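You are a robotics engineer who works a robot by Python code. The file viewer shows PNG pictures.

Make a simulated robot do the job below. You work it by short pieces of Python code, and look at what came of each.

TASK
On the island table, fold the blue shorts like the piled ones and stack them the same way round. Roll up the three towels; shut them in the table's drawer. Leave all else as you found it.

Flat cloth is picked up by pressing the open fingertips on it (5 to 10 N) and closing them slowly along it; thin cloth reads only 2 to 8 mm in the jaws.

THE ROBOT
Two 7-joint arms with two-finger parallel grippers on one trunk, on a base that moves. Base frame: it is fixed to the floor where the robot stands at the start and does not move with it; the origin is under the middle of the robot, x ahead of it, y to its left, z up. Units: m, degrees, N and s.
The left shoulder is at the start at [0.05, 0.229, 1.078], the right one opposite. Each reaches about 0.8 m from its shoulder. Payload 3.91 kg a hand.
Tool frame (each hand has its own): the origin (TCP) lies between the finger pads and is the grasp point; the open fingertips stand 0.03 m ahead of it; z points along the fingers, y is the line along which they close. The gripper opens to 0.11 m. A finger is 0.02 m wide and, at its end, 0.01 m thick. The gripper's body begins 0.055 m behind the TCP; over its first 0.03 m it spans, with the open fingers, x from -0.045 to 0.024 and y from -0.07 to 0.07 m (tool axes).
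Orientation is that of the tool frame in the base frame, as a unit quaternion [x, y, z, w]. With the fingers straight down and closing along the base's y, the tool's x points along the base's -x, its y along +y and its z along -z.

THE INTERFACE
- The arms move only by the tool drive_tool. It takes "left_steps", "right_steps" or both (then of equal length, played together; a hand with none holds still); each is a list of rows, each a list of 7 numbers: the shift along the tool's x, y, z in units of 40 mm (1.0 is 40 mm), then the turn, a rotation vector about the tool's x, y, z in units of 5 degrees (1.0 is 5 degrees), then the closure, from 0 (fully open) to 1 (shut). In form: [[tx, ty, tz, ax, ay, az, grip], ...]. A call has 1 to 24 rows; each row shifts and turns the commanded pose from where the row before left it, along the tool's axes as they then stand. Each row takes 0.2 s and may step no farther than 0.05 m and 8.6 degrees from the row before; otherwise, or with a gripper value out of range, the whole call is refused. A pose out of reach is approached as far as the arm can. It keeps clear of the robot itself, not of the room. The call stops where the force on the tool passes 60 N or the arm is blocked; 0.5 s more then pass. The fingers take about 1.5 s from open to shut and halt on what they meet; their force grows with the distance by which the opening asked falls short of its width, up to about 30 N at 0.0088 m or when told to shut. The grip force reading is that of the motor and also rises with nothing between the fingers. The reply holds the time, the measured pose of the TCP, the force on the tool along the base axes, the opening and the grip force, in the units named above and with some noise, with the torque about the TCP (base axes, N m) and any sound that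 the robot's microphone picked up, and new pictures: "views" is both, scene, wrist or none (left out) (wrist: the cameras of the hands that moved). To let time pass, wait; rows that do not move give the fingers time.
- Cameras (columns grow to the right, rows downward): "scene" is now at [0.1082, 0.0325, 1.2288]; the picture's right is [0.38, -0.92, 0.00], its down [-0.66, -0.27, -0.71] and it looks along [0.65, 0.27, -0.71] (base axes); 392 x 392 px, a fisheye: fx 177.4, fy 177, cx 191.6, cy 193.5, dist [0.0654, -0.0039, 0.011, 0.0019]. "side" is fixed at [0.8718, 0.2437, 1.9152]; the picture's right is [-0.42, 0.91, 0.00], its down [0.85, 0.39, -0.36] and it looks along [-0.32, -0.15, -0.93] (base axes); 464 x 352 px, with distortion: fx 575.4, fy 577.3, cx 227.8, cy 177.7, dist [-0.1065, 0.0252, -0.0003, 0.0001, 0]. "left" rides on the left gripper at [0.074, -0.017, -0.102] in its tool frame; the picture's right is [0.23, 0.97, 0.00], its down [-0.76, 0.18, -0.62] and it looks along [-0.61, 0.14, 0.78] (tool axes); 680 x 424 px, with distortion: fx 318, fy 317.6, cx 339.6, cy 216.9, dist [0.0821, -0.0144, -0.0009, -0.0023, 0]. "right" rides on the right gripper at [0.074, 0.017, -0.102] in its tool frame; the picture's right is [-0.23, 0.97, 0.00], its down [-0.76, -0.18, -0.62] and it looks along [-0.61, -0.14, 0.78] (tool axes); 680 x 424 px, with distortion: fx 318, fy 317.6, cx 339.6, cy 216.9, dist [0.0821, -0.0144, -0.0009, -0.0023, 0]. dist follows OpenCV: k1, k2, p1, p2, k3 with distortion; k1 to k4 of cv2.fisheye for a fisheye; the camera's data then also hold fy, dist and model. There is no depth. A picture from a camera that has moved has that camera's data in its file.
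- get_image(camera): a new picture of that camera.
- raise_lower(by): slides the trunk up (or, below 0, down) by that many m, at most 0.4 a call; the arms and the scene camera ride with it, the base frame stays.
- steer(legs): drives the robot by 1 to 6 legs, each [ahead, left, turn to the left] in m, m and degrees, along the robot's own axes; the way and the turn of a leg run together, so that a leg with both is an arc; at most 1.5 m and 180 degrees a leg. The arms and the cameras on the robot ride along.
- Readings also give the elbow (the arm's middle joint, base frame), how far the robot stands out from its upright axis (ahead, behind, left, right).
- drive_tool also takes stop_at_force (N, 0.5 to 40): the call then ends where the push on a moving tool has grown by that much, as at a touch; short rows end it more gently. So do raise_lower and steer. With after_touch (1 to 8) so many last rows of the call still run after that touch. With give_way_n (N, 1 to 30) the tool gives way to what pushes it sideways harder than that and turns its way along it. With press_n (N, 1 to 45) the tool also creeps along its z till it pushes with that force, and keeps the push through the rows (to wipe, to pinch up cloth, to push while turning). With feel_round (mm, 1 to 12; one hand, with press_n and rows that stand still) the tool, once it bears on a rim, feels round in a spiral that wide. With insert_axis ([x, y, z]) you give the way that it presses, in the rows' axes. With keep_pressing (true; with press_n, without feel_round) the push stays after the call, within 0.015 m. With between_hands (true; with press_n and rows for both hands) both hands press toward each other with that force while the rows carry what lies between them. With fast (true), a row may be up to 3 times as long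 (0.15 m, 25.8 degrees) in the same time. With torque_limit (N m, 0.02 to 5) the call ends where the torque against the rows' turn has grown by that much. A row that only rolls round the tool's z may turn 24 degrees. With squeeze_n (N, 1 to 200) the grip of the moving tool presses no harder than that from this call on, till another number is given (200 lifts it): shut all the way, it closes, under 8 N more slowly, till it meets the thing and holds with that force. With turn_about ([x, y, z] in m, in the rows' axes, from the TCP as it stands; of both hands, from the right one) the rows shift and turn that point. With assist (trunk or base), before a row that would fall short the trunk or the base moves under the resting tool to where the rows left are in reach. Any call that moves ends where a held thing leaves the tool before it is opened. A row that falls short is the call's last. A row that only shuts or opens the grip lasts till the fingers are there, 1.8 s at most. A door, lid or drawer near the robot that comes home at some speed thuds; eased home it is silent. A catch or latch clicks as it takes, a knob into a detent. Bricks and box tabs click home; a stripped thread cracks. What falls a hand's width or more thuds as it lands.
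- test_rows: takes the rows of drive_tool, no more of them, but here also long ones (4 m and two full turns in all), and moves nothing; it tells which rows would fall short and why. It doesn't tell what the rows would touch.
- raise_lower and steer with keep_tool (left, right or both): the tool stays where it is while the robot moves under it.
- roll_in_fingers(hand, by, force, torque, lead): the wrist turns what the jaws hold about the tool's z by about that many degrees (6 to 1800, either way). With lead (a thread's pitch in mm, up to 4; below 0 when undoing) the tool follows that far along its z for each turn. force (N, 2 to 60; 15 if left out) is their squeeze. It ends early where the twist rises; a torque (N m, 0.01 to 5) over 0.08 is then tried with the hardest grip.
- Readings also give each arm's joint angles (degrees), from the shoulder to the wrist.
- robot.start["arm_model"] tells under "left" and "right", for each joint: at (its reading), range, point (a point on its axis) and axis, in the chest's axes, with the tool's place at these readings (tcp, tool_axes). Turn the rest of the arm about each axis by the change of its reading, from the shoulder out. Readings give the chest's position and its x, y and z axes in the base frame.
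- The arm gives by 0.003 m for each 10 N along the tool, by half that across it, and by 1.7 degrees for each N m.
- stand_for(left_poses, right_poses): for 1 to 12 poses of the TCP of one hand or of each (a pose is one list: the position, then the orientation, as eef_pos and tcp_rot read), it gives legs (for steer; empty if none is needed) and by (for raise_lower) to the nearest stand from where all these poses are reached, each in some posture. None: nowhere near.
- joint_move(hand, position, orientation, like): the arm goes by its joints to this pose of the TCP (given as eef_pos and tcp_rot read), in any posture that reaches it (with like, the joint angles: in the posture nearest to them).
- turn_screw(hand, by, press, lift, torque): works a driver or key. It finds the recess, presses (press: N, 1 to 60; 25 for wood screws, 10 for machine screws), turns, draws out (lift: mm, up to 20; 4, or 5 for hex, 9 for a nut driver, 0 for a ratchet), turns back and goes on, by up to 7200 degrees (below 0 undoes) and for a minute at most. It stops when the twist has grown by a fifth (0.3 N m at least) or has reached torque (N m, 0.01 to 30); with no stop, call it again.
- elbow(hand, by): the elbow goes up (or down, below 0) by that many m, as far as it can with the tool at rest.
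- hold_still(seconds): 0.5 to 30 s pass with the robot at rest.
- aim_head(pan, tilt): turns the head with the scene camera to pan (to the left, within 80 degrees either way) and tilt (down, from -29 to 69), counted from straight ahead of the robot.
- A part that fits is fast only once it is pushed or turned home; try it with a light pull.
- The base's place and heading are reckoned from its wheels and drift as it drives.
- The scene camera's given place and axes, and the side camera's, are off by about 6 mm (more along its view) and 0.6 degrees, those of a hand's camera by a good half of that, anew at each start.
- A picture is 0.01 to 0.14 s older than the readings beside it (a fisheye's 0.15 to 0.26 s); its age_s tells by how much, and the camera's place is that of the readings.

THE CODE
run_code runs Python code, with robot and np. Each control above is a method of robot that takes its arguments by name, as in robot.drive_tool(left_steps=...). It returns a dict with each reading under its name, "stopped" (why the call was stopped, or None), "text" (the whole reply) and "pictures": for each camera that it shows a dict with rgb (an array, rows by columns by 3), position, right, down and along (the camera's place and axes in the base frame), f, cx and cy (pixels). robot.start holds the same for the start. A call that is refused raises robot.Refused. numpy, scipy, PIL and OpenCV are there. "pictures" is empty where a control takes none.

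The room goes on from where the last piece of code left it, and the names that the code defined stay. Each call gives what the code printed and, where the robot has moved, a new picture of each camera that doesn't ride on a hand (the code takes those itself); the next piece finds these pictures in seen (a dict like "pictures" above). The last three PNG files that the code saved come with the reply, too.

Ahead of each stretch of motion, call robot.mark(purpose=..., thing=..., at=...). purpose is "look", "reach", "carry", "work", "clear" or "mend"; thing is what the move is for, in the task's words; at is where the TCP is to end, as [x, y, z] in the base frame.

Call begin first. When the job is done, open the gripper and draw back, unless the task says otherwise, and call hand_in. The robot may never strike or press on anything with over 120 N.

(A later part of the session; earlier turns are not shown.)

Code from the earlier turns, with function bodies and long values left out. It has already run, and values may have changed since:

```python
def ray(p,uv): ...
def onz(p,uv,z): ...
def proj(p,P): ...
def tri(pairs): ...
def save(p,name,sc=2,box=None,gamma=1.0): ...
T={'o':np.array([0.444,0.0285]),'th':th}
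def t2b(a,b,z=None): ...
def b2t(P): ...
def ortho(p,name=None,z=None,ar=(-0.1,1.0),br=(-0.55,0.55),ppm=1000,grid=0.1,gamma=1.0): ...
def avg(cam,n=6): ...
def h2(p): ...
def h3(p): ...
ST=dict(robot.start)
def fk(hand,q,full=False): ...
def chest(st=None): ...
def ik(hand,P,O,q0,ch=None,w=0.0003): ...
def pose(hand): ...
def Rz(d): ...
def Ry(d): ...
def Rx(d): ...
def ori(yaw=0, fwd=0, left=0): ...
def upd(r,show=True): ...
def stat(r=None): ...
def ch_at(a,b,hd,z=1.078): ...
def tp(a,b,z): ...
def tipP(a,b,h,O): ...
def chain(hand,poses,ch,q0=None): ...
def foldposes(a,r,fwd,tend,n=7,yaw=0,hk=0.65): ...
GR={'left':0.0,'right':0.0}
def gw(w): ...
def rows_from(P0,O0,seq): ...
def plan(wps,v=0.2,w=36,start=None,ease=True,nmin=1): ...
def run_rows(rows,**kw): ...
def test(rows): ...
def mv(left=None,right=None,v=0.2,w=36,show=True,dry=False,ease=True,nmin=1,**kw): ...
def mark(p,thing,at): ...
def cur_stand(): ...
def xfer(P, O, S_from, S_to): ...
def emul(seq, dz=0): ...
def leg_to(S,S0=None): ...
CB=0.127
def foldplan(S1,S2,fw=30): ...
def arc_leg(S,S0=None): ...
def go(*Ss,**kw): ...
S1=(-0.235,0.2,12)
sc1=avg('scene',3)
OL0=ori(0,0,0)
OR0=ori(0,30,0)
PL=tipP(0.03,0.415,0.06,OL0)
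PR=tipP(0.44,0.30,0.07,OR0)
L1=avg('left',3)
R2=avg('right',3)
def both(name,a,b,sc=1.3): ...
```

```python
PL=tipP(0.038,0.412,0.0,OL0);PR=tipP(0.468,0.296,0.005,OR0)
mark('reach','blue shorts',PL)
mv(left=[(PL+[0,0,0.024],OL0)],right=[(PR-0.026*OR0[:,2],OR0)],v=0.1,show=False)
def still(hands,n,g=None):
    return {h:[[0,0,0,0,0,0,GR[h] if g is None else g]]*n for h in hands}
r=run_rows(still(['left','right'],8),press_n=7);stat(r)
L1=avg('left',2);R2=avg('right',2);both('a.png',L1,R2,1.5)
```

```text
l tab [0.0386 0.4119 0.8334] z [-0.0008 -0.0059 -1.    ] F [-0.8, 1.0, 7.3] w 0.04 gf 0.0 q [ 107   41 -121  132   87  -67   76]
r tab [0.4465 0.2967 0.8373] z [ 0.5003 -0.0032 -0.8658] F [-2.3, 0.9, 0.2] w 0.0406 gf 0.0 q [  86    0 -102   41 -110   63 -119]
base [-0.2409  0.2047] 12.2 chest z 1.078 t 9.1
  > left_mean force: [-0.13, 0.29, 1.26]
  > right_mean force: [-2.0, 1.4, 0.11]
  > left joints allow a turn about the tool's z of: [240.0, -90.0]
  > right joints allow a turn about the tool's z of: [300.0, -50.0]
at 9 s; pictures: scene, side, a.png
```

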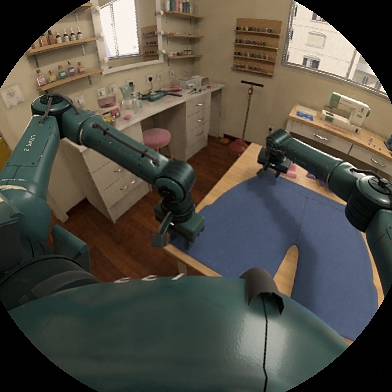

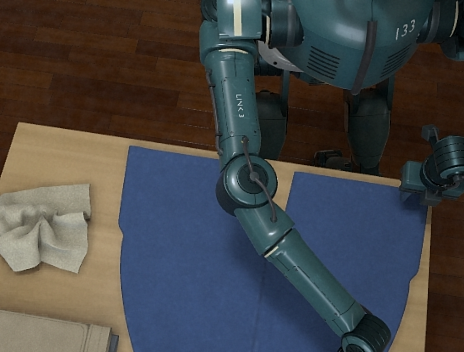

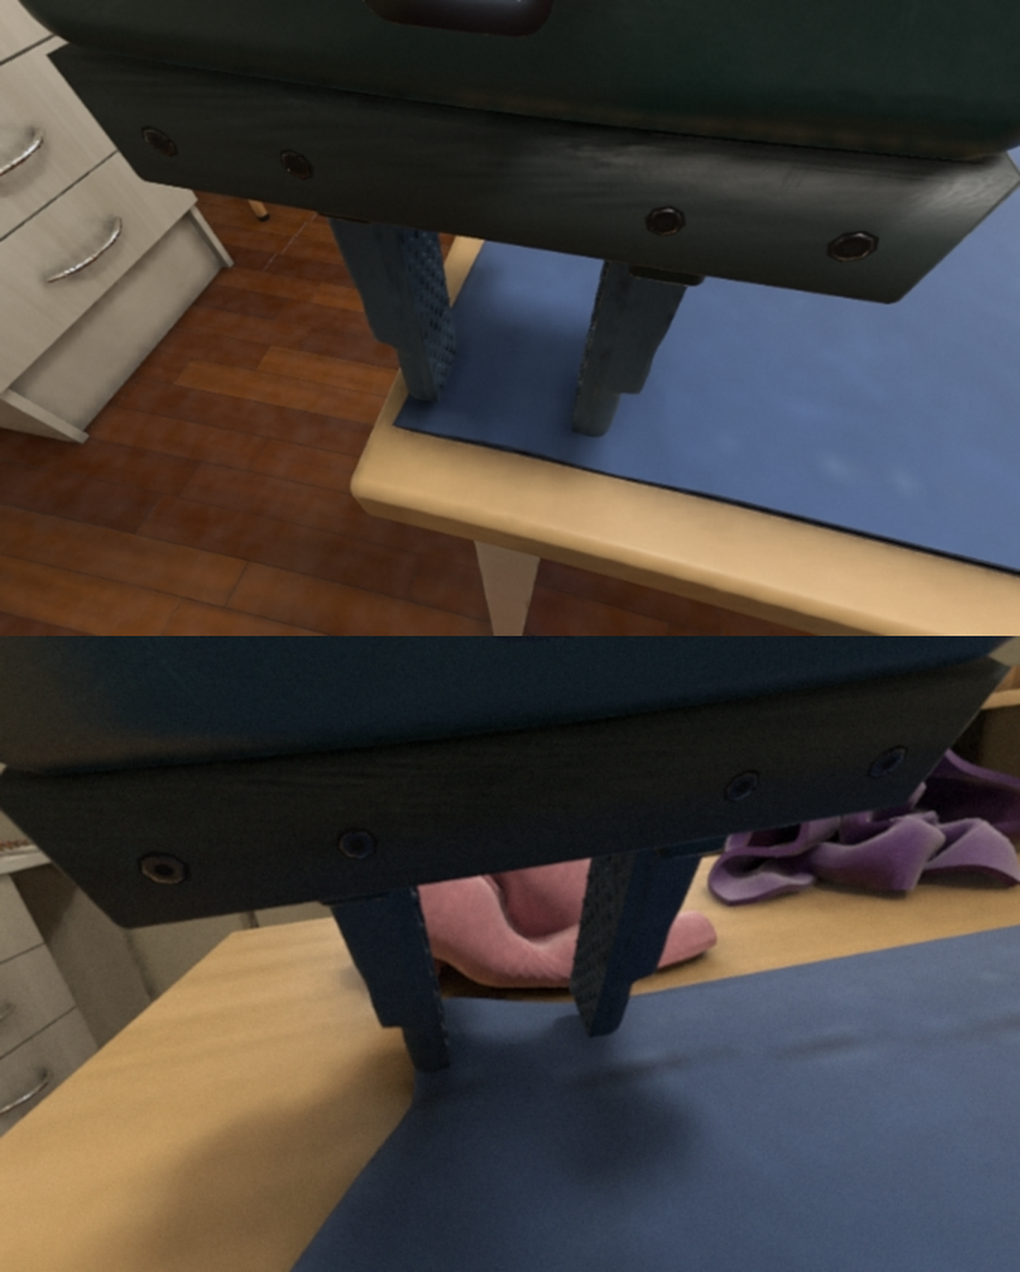

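```python
TZ=0.80
def pinch(hands,shift=None,n=8,f=7,pre=3,post=2):
    rows={}
    for h in hands:
        g0=GR[h];w0=(1-g0)*0.11;sg=0 if shift is None else shift[h]
        rows[h]=[[0,0,0,0,0,0,g0]]*pre+[[0,sg*w0/2/n/0.04,0,0,0,0,g0+(1-g0)*(i+1)/n] for i in range(n)]+[[0,0,0,0,0,0,1.0]]*post
    r=run_rows(rows,press_n=f);stat(r);return r
def hands(name='a.png',sc=1.5):
    global HL,HR
    HL=avg('left',2);HR=avg('right',2);both(name,HL,HR,sc)
mark('work','blue shorts',pose('left')[0]+[0,0,0])
pinch(['left','right'],{'left':-1,'right':-1},pre=5)
hands()
```

```text
l tab [0.0387 0.3928 0.8334] z [ 0.0012 -0.0062 -1.    ] F [1.2, 2.1, 6.3] w 0.0077 gf 10.1 q [ 106   37 -119  132   87  -67   80]
r tab [0.4529 0.2771 0.8301] z [ 0.497   0.0011 -0.8677] F [-5.2, 1.2, 6.1] w 0.0026 gf 30.0 q [  86    4 -102   43 -110   62 -119]
base [-0.2409  0.2047] 12.2 chest z 1.0777 t 12.5
  > left_mean force: [0.66, 2.06, 6.46]
  > right_mean force: [-4.32, 2.33, 5.53]
  > left joints allow a turn about the tool's z of: [250.0, -90.0]
  > right joints allow a turn about the tool's z of: [300.0, -50.0]
at 12 s; pictures: scene, side, a.png
```

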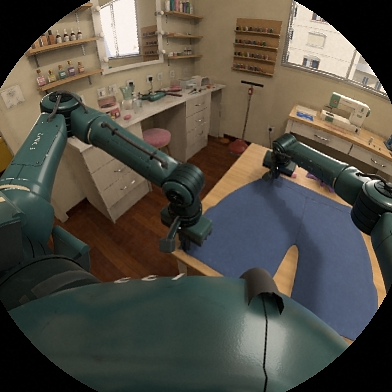

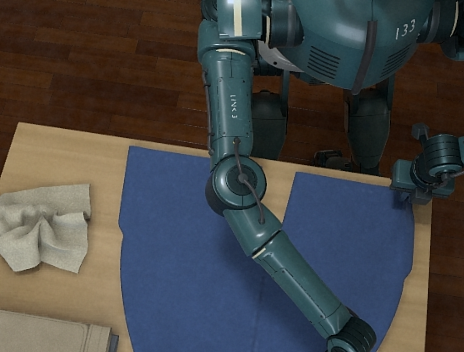

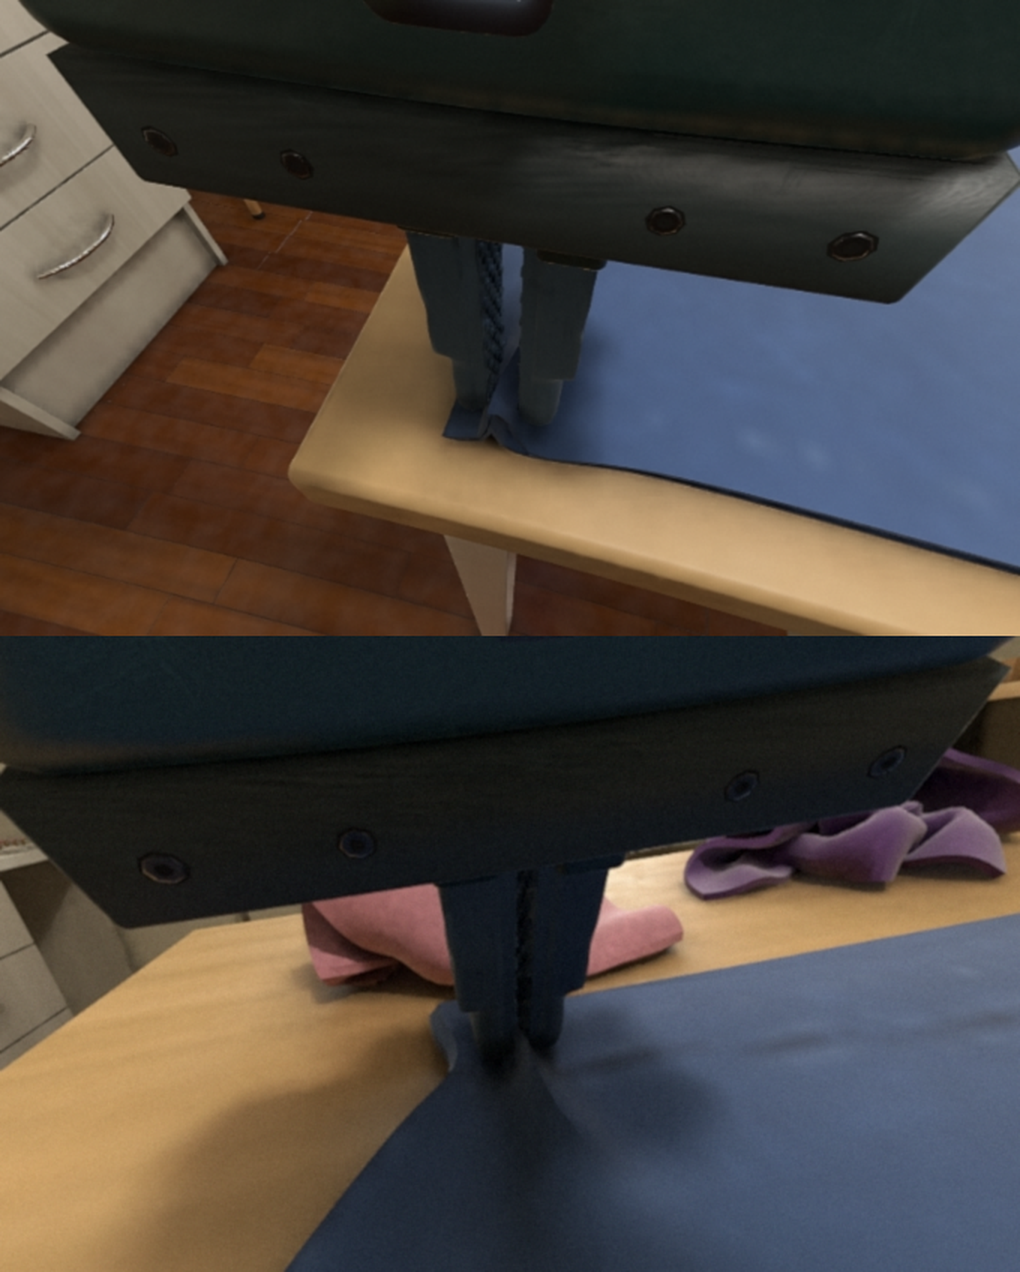

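```python
CB=0.128
S1=cur_stand();S2=(-0.225,-0.18,28)
dh=S2[2]-S1[2]
OL1=ori(-dh/2+2,0,10);OR1=Rz(-dh/2+2)@ori(0,30,10)
ml=tipP(0.04,CB+0.152,0.20,OL1);mr=tipP(0.466,CB+0.086,0.112,OR1)
for P,O in((ml,OL1),(mr,OR1)):
    p,o=xfer(P,O,S1,S2);print(b2t(p+0.03*o[:,2]))
OL2=ori(0,0,30);OR2=ori(0,30,30)
el=tipP(0.038,CB-0.27,0.012,OL2);er=tipP(0.468,CB-0.155,0.012,OR2)
print(emul({'left':[(ml,OL1,S1),(el,OL2,S2)],'right':[(mr,OR1,S1),(er,OR2,S2)]}))
OLa=ori(-2,0,3);ORa=Rz(-2)@ori(0,30,3)
wl=[(tipP(0.039,CB+0.235,0.10,OLa),OLa),(ml,OL1)];wr=[(tipP(0.467,CB+0.134,0.057,ORa),ORa),(mr,OR1)]
mv(left=wl,right=wr,v=0.12,dry=True)
mark('work','blue shorts',ml)
mv(left=wl,right=wr,v=0.12)
hands()
```

```text
[ 0.0248 -0.0311  1.    ]
[0.4527 0.0214 0.912 ]
left hand would fall short: row 2 (row 2: the arm would meet the robot's body; short by 0.084 m and 8.0 degrees; the last pose is in reach with the trunk moved by 0.05 m; with assist the robot looks for a place from which the rows are in reach)
11 rows: every row is in reach
l tab [0.0393 0.2737 1.0269] z [-0.005   0.1773 -0.9841] F [0.6, 0.6, -0.2] w 0.0067 gf 6.6 q [126  12 -95 113 123 -90  79]
r tab [0.4505 0.2103 0.9336] z [ 0.515   0.0918 -0.8523] F [-2.4, 0.9, -0.4] w 0.0026 gf 29.9 q [  96   22  -97   66 -107   66 -110]
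base [-0.2409  0.2047] 12.2 chest z 1.0783 t 15.1
  > left joints allow a turn about the tool's z of: [260.0, -120.0]
  > right joints allow a turn about the tool's z of: [310.0, -60.0]
  err left 3.0 mm 0.5 deg
  err right 4.1 mm 0.4 deg
at 15 s; pictures: scene, side, a.png
```

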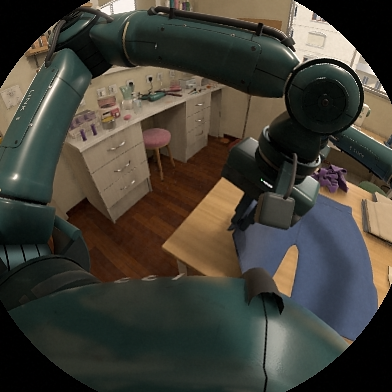

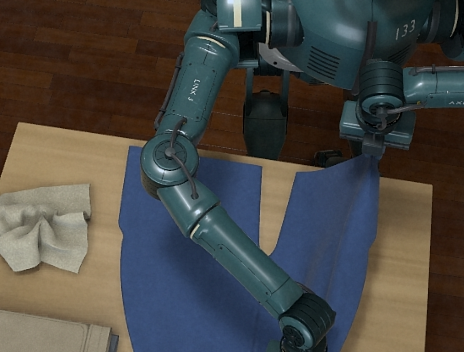

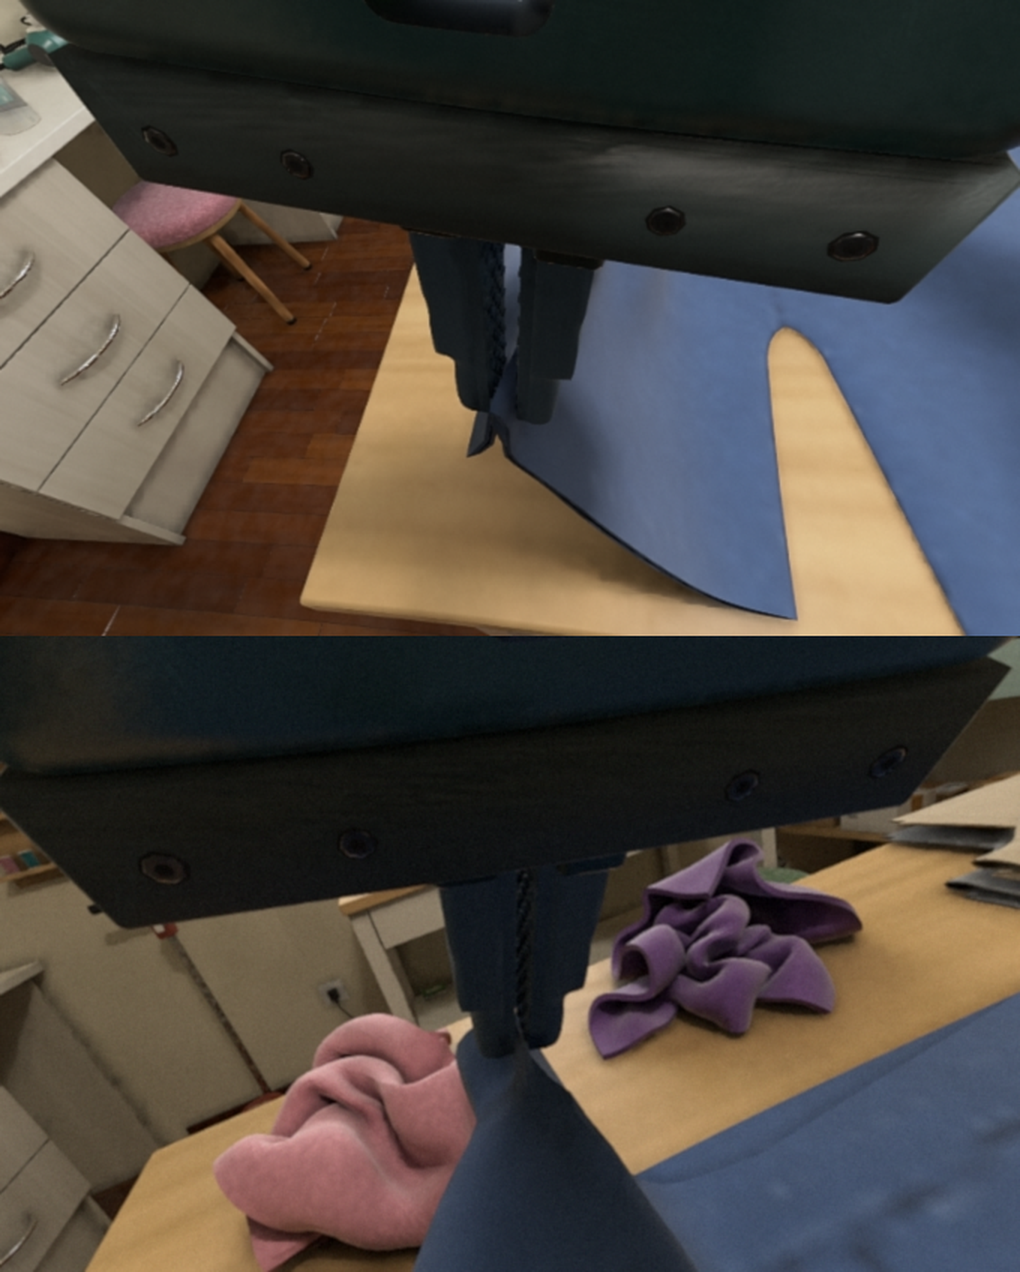

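```python
for S2 in [(-0.24,-0.2,27),(-0.24,-0.19,28),(-0.25,-0.2,28),(-0.235,-0.2,26)]:
    aft={h:xfer(*pose(h),cur_stand(),S2) for h in('left','right')}
    print(S2,[b2t(p+0.03*o[:,2]) for p,o in aft.values()])
    OLm=ori(3,0,20);ORm=Rz(3)@ori(0,30,20)
    print(emul({'left':[(tipP(0.035,CB-0.235,0.10,OLm),OLm,S2),(el,OL2,S2)],'right':[(tipP(0.465,CB-0.135,0.057,ORm),ORm,S2),(er,OR2,S2)]}))
```

```text
(-0.24, -0.2, 27) [array([ 0.0119, -0.0567,  0.9974]), array([ 0.4413, -0.0113,  0.908 ])]
every row is in reach
(-0.24, -0.19, 28) [array([ 0.0093, -0.0423,  0.9974]), array([0.4379, 0.0105, 0.908 ])]
every row is in reach
(-0.25, -0.2, 28) [array([-0.0007, -0.0523,  0.9974]), array([0.4279, 0.0005, 0.908 ])]
every row is in reach
(-0.235, -0.2, 26) [array([ 0.0193, -0.0611,  0.9974]), array([ 0.4495, -0.0233,  0.908 ])]
every row is in reach
at 16 s; pictures: scene, side
```

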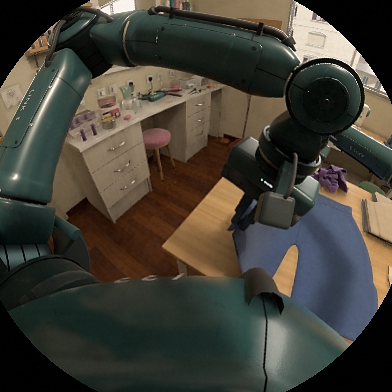

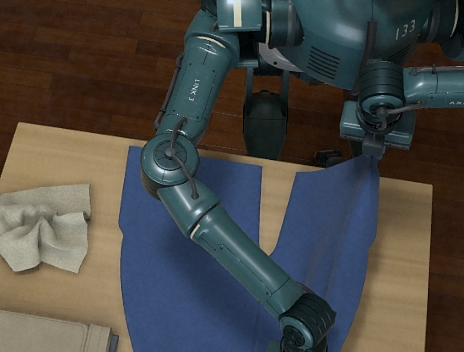

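```python
for S2 in [(-0.22,-0.19,29),(-0.225,-0.2,29.5),(-0.22,-0.2,29.5),(-0.228,-0.195,29)]:
    aft={h:xfer(*pose(h),cur_stand(),S2) for h in('left','right')}
    print(S2,[b2t(p+0.03*o[:,2]) for p,o in aft.values()])
    for tl in (30,20):
        OL2=ori(0,0,tl);el=tipP(0.038,CB-0.27,0.012,OL2)
        print(tl,emul({'left':[(tipP(0.035,CB-0.235,0.10,OLm),OLm,S2),(el,OL2,S2)],'right':[(tipP(0.465,CB-0.135,0.057,ORm),ORm,S2),(er,OR2,S2)]}))
```

```text
(-0.22, -0.19, 29) [array([ 0.0267, -0.038 ,  0.9974]), array([0.4543, 0.0223, 0.908 ])]
30 left hand would fall short: row 2 (row 2: the arm would meet the robot's body; short by 0.101 m and 10.0 degrees; the last pose is in reach with the trunk moved by 0.05 m; with assist the robot looks for a place from which the rows are in reach)
20 left hand would fall short: row 2 (row 2: the arm would meet the robot's body; short by 0.097 m and 4.0 degrees; the last pose is in reach with the trunk moved by 0.05 m; with assist the robot looks for a place from which the rows are in reach)
(-0.225, -0.2, 29.5) [array([ 0.0204, -0.0458,  0.9974]), array([0.4474, 0.0182, 0.908 ])]
30 left hand would fall short: row 2 (row 2: the arm would meet the robot's body; short by 0.023 m and 2.0 degrees; the last pose is in reach with the trunk moved by 0.05 m; with assist the robot looks for a place from which the rows are in reach)
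20 every row is in reach
(-0.22, -0.2, 29.5) [array([ 0.0254, -0.0458,  0.9974]), array([0.4524, 0.0182, 0.908 ])]
30 left hand would fall short: row 2 (row 2: the arm would meet the robot's body; short by 0.086 m and 9.0 degrees; the last pose is in reach with the trunk moved by 0.05 m; with assist the robot looks for a place from which the rows are in reach)
20 left hand would fall short: row 2 (row 2: the arm would meet the robot's body; short by 0.074 m and 3.0 degrees; another posture of the arm reaches the last pose; with assist the robot looks for a place from which the rows are in reach)
(-0.228, -0.195, 29) [array([ 0.0187, -0.043 ,  0.9974]), array([0.4463, 0.0173, 0.908 ])]
30 left hand would fall short: row 2 (row 2: the arm would meet the robot's body; short by 0.017 m and 2.0 degrees; the last pose is in reach with the trunk moved by 0.05 m; with assist the robot looks for a place from which the rows are in reach)
20 every row is in reach
at 16 s; pictures: scene, side
```

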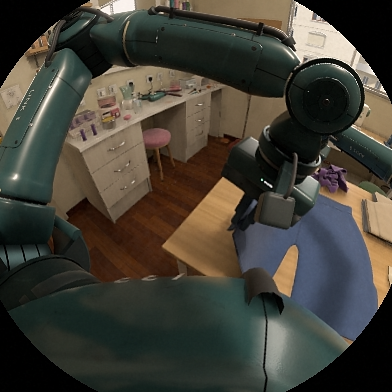

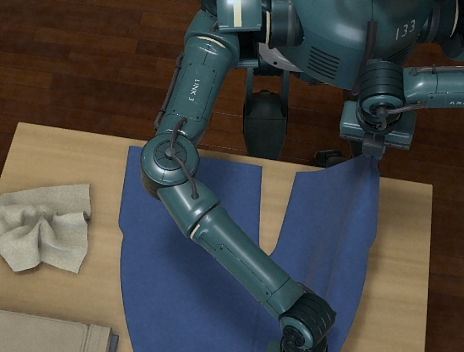

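```python
S2=(-0.228,-0.195,29)
mark('work','blue shorts',xfer(*pose('left'),cur_stand(),S2)[0])
r=go(S2)
hands()
sd1=avg('side',2);ortho(sd1,'b.png',ar=(-0.1,0.5))
```

```text
legs [[-0.129 -0.38  16.8  ]]
l tab [ 0.0183 -0.0444  1.0262] z [-0.0559  0.1654 -0.9846] F [0.8, 1.0, -0.3] w 0.0067 gf 7.6 q [126  12 -95 113 123 -90  79]
r tab [0.4291 0.0176 0.9336] z [ 0.463   0.2396 -0.8534] F [-2.8, 0.4, -0.2] w 0.0026 gf 30.7 q [  96   22  -97   66 -107   66 -110]
base [-0.2293 -0.1946] 29.6 chest z 1.0784 t 19.5
at 20 s; pictures: scene, side, a.png, b.png
```

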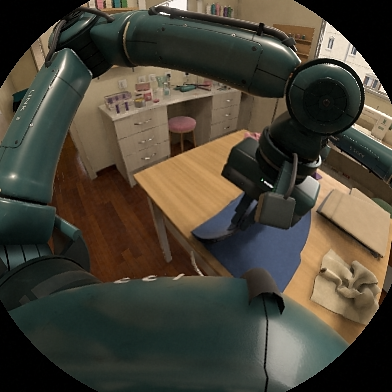

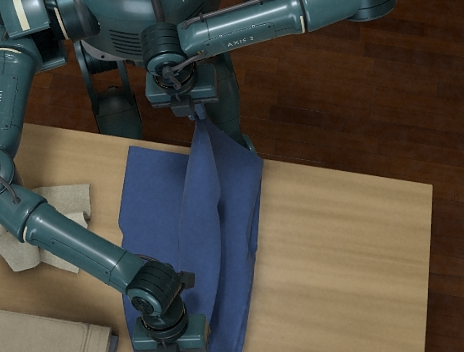

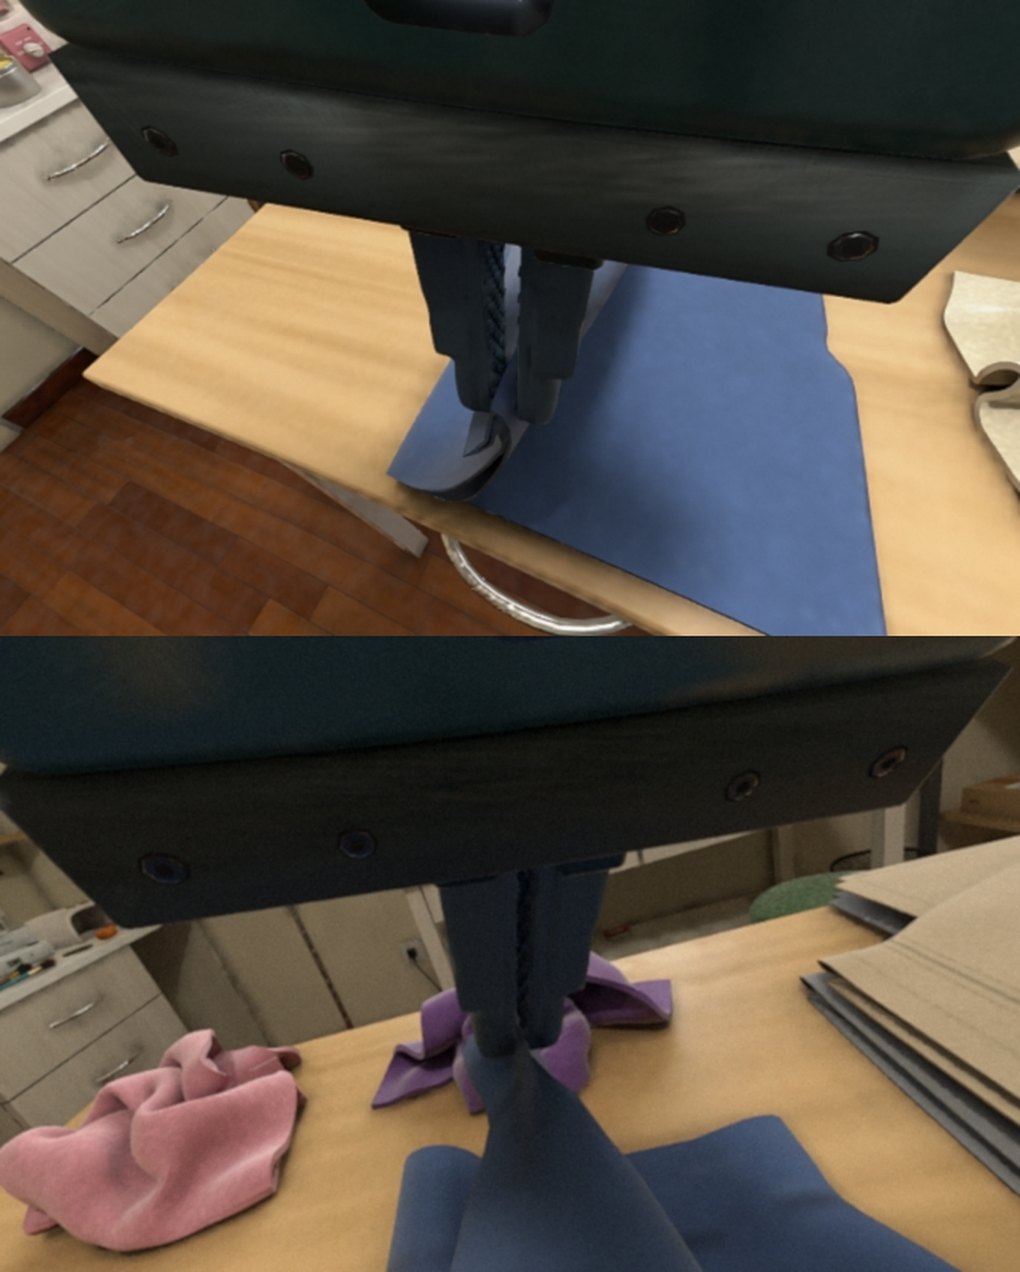

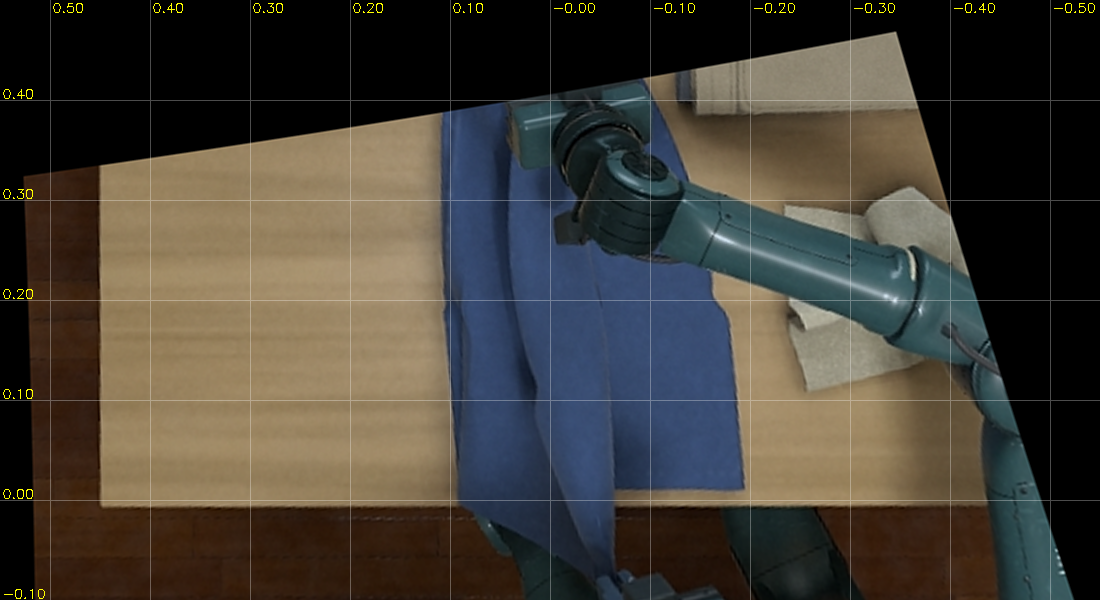

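```python
ortho(HL,'b.png',ar=(-0.1,0.3),br=(-0.3,0.2),ppm=2000,grid=0.02)
ortho(HR,'c.png',ar=(0.35,0.75),br=(-0.3,0.2),ppm=2000,grid=0.02)
save(HR['rgb'][::-1,::-1],'a.png',6,(500,100,680,380),gamma=0.8)
```

```text
at 20 s; pictures: b.png, c.png, a.png
```

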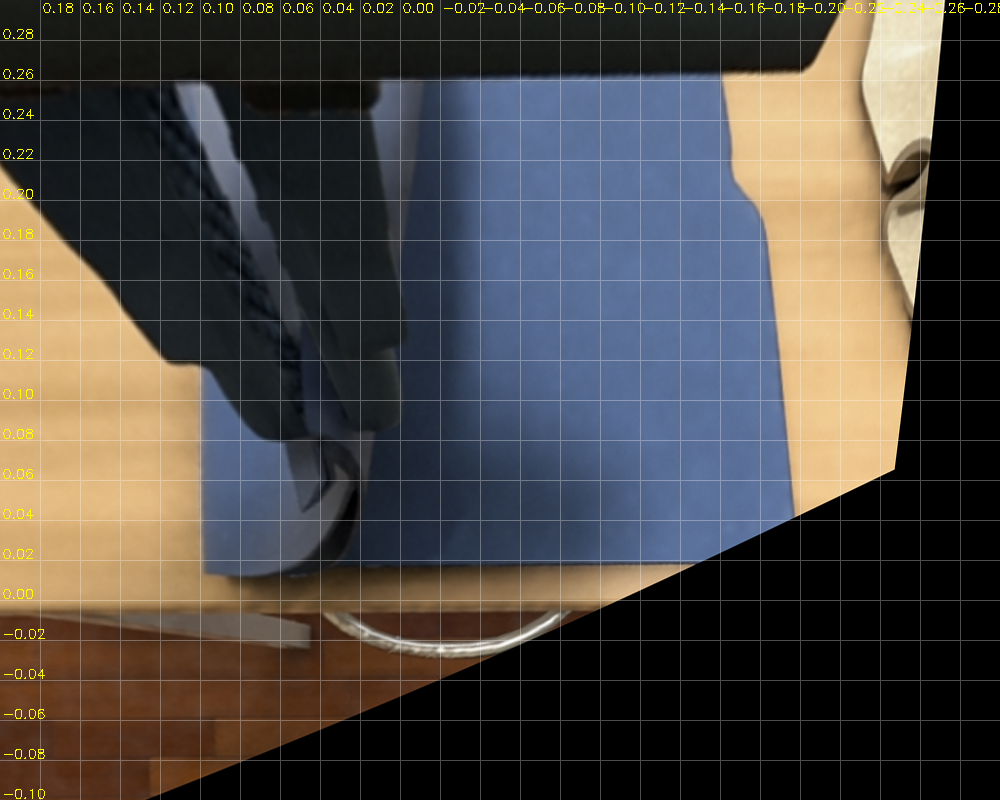

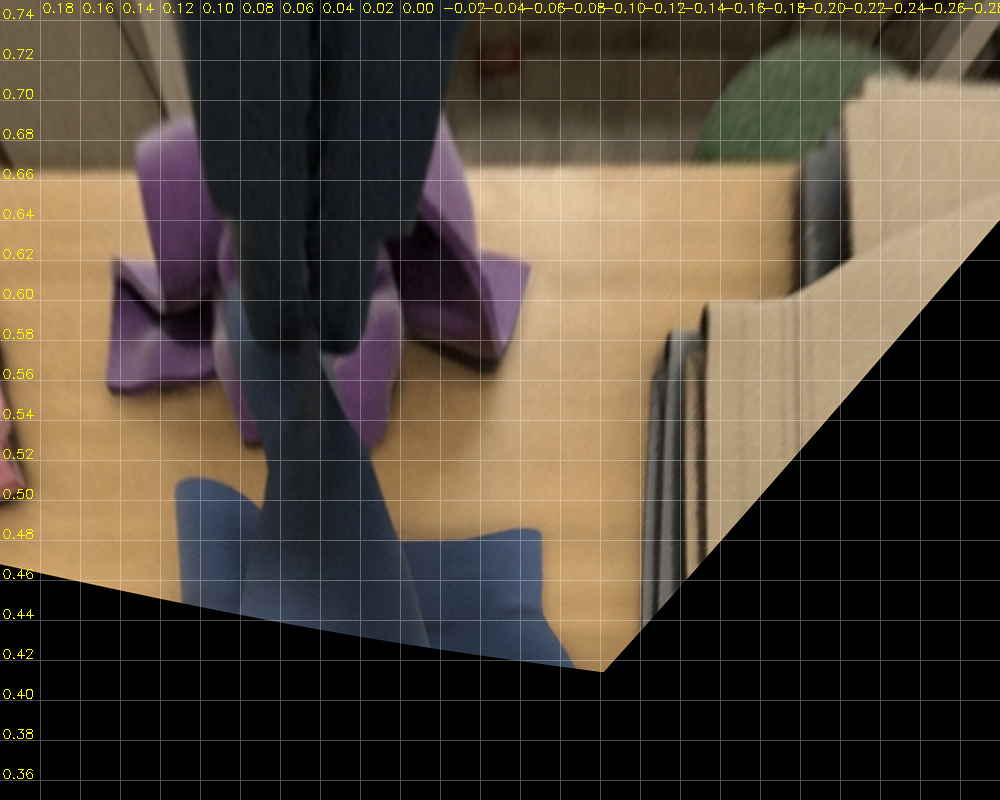

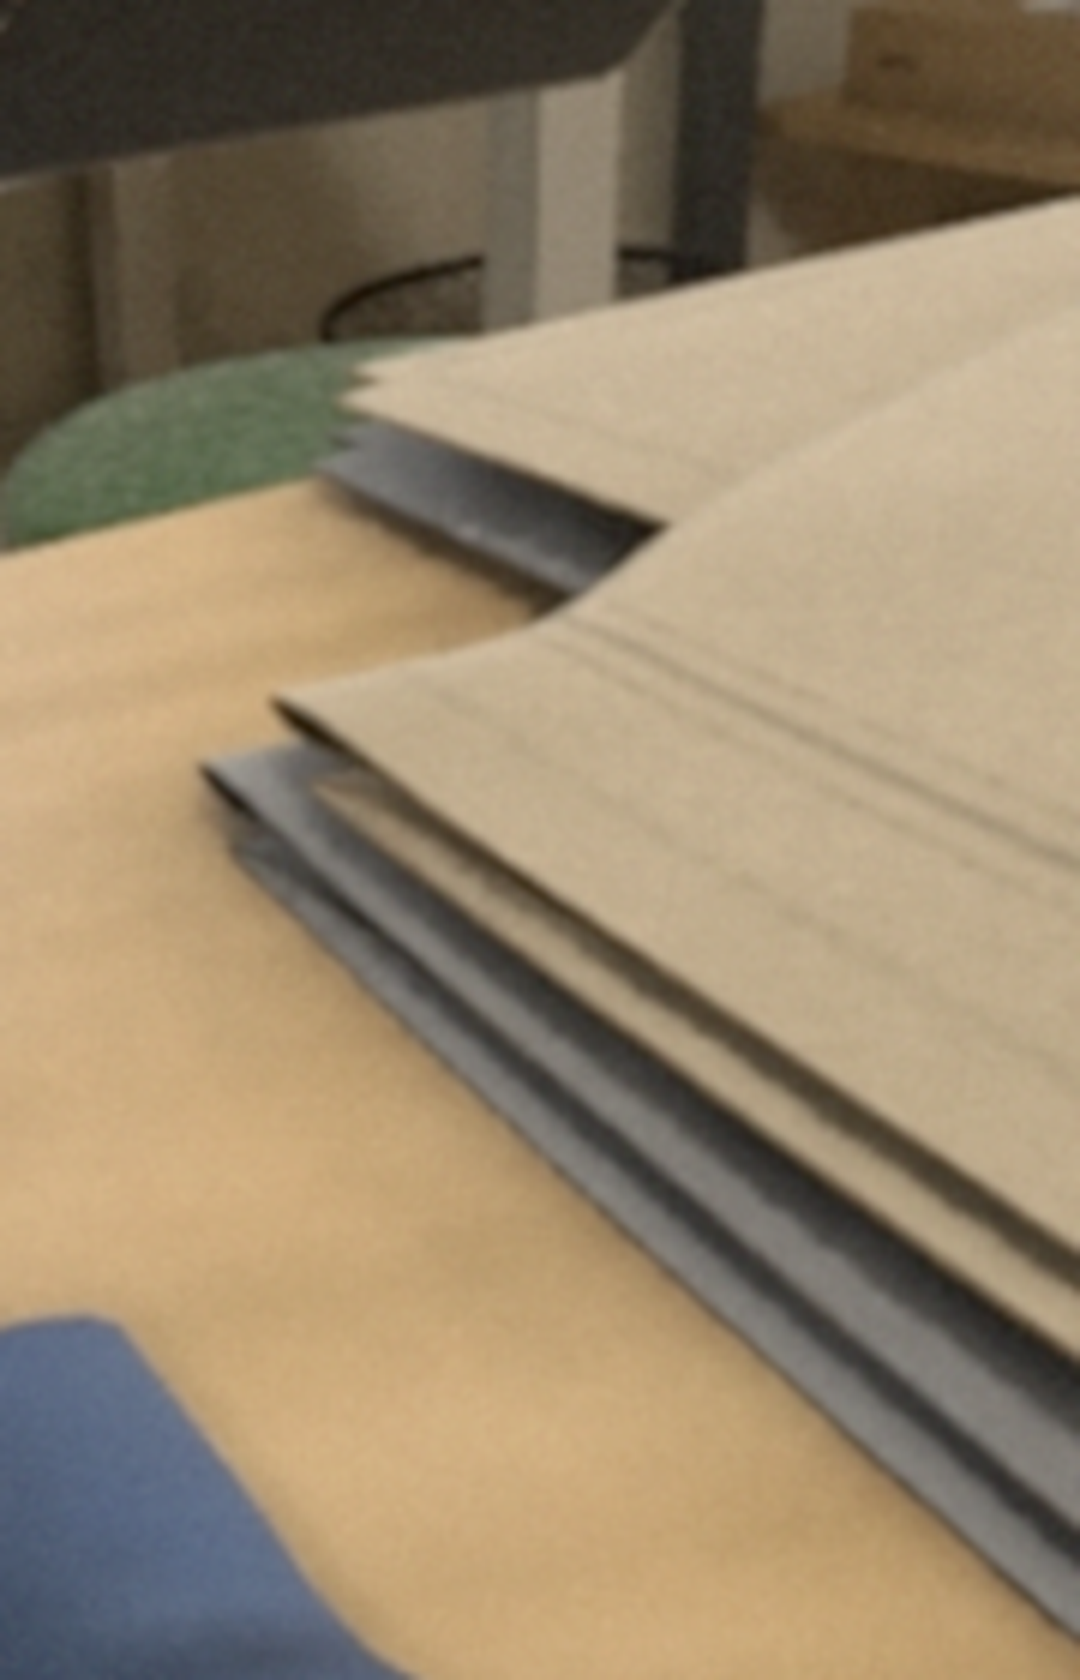

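```python
OLm=ori(5,0,16);ORm=Rz(5)@ori(0,30,20)
OL2=ori(0,0,22);OR2=ori(0,30,30)
wl=[(tipP(0.032,-0.108,0.105,OLm),OLm),(tipP(0.037,-0.138,0.018,OL2),OL2)]
wr=[(tipP(0.46,-0.002,0.062,ORm),ORm),(tipP(0.465,-0.010,0.022,OR2),OR2)]
r=mv(left=wl,right=wr,v=0.1,dry=True)
if 'every row' in r['text']:
    mark('work','blue shorts',wl[-1][0])
    mv(left=wl,right=wr,v=0.1)
    hands()
    ortho(avg('side',2),'b.png',ar=(-0.1,0.5))
```

```text
12 rows: every row is in reach
l tab [ 0.0373 -0.1495  0.8464] z [ 0.0017  0.3722 -0.9281] F [0.4, 0.8, 1.5] w 0.0067 gf 6.6 q [ 109  -23 -110  100  103  -83   87]
r tab [ 0.4494 -0.0233  0.8447] z [ 0.4972  0.4357 -0.7503] F [-3.6, -0.4, 0.5] w 0.0026 gf 29.8 q [  83   35  -96   75 -120   45  -88]
base [-0.2294 -0.1948] 29.6 chest z 1.0785 t 23.0
  > left joints allow a turn about the tool's z of: [260.0, -80.0]
  > right joints allow a turn about the tool's z of: [300.0, -90.0]
  err left 0.7 mm 0.2 deg
  err right 0.7 mm 0.2 deg
at 23 s; pictures: scene, side, a.png, b.png
```

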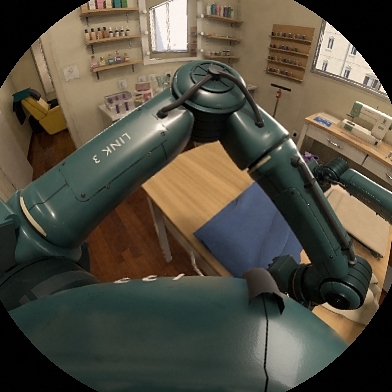

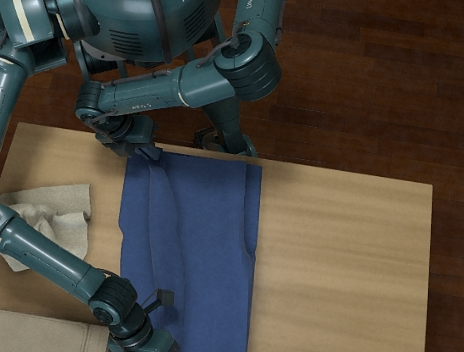

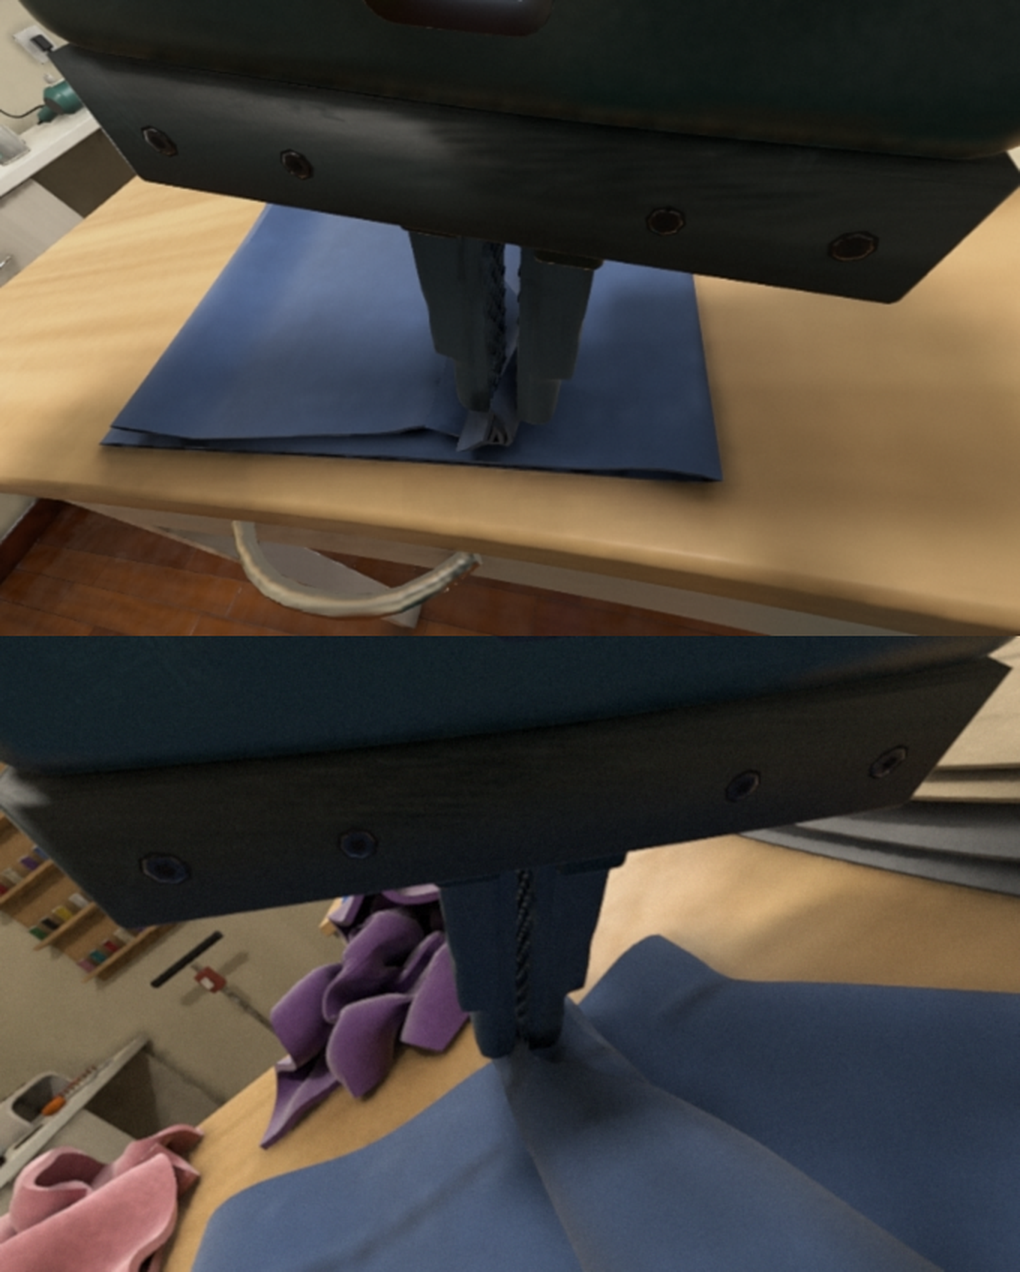

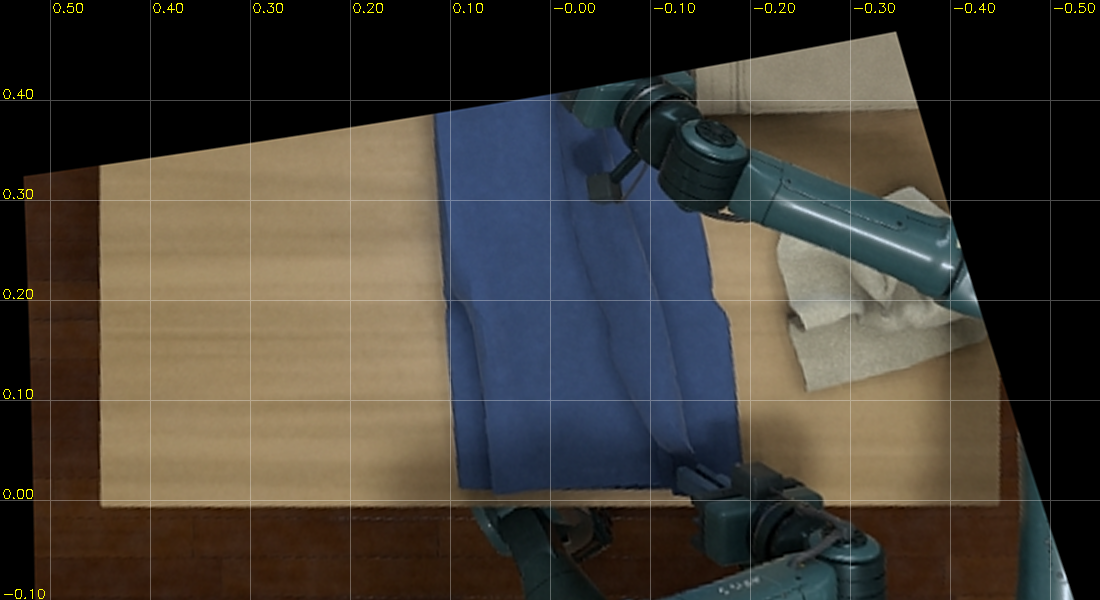

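```python
OLu=ori(0,0,5);ORu=ori(0,30,25)
wl=[(tipP(0.037,-0.05,0.15,OLm),OLm),(tipP(0.04,0.115,0.238,OLu),OLu)]
wr=[(tipP(0.462,0.03,0.09,OR2),OR2),(tipP(0.463,0.12,0.135,ORu),ORu)]
r=mv(left=wl,right=wr,v=0.14,dry=True)
if 'every row' in r['text']:
    mark('mend','blue shorts',wl[-1][0])
    mv(left=wl,right=wr,v=0.14)
    hands()
    ortho(avg('side',2),'b.png',ar=(-0.1,0.5))
```

```text
14 rows: every row is in reach
l tab [0.0409 0.112  1.0681] z [-0.0038  0.0913 -0.9958] F [0.0, 0.1, -0.3] w 0.0064 gf 6.0 q [ 118   36  -90  109  114 -103   44]
r tab [0.4485 0.1084 0.958 ] z [ 0.505   0.3639 -0.7827] F [-2.9, 0.1, -0.8] w 0.0026 gf 29.8 q [  93    5  -91   40 -107   58 -103]
base [-0.2294 -0.1948] 29.6 chest z 1.0786 t 26.2
  > left joints allow a turn about the tool's z of: [220.0, -160.0]
  > right joints allow a turn about the tool's z of: [280.0, -70.0]
  err left 1.0 mm 0.4 deg
  err right 1.0 mm 0.4 deg
at 27 s; pictures: scene, side, a.png, b.png
```

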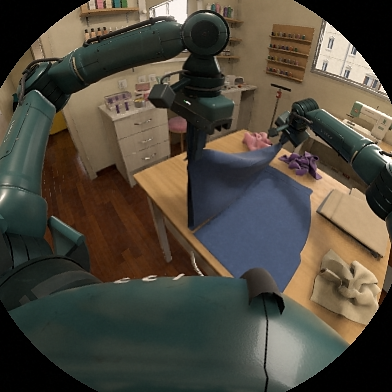

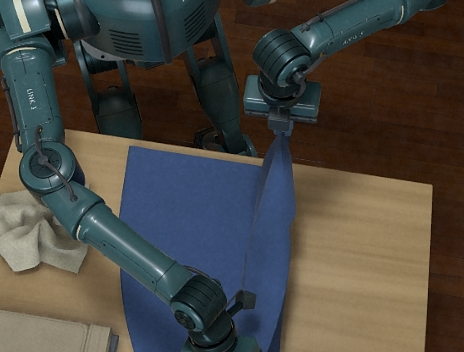

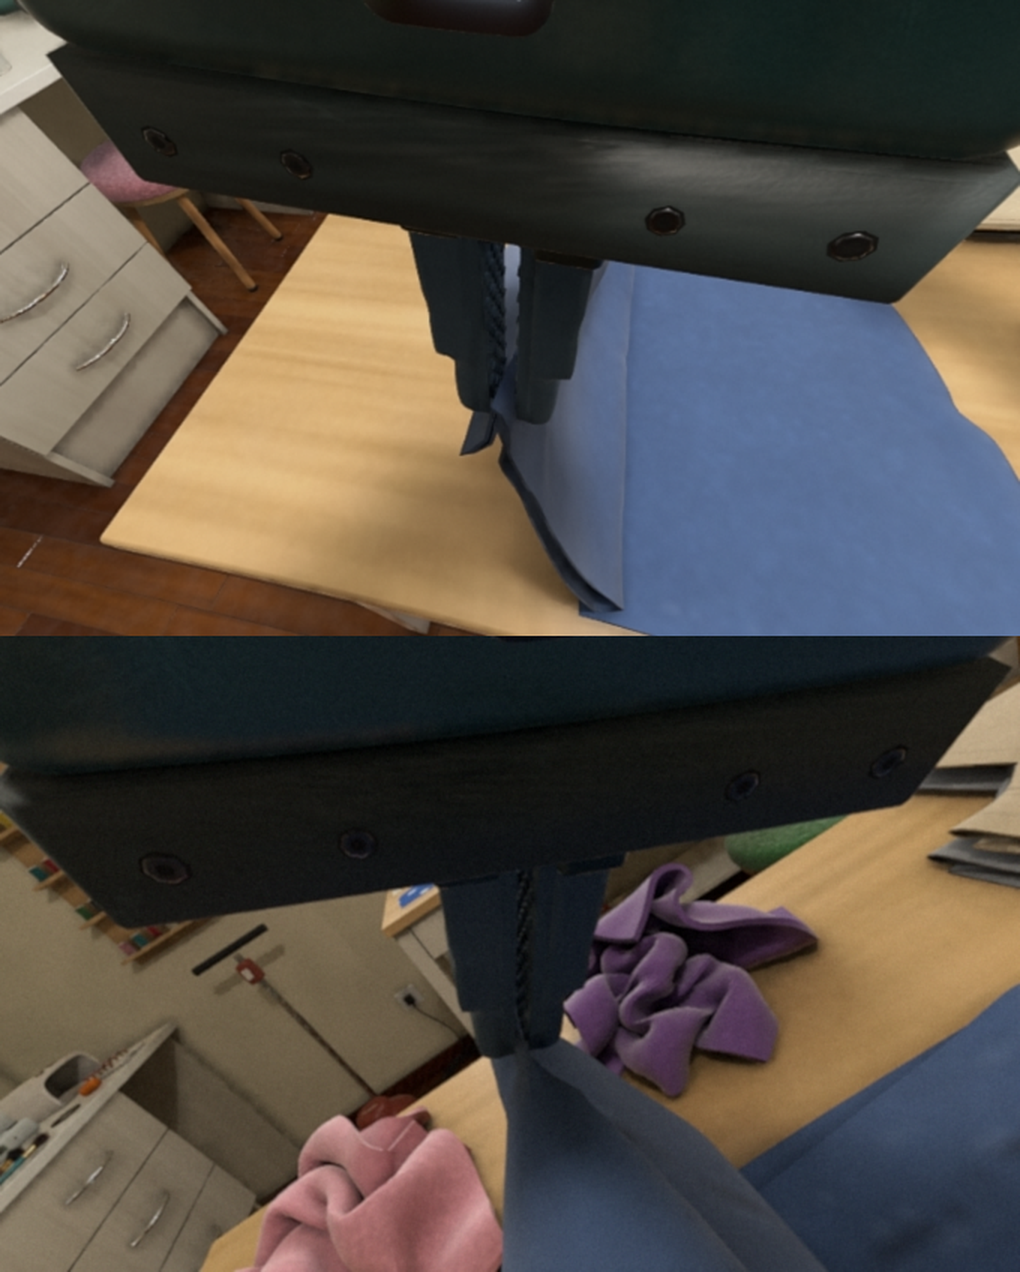

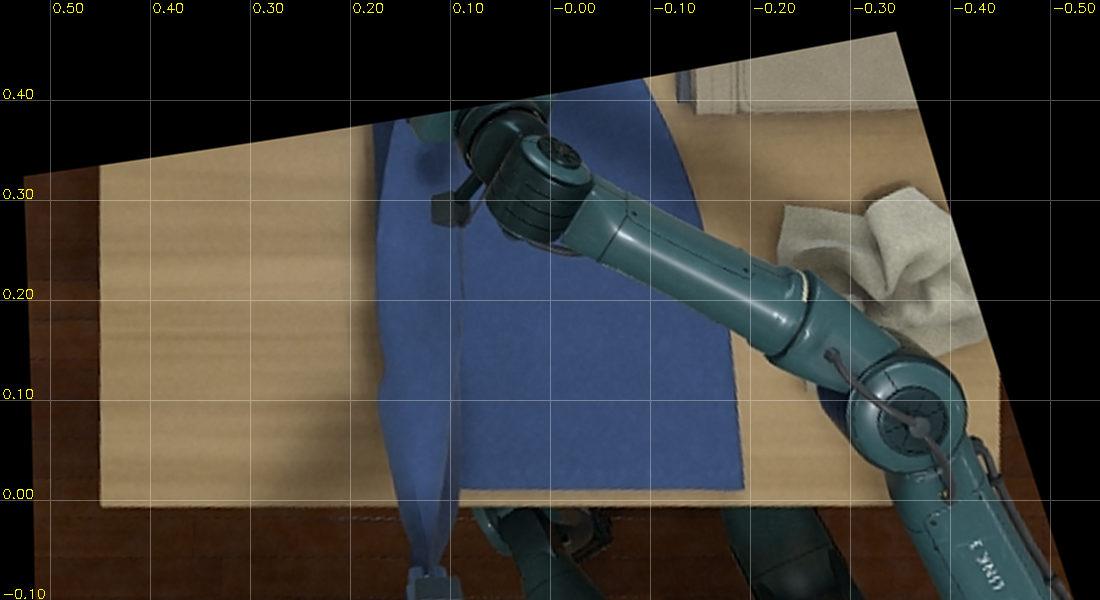

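```python
sc2=avg('scene',6)
save(sc2,'a.png',7,(160,130,320,290),gamma=0.7)
ortho(HL,'b.png',ar=(-0.05,0.3),br=(-0.05,0.25),ppm=3000,grid=0.02,gamma=0.8)
ortho(sc2,'c.png',ar=(-0.05,0.6),br=(-0.25,0.35),ppm=1500,grid=0.05,gamma=0.7)
```

```text
at 29 s; pictures: a.png, b.png, c.png
```

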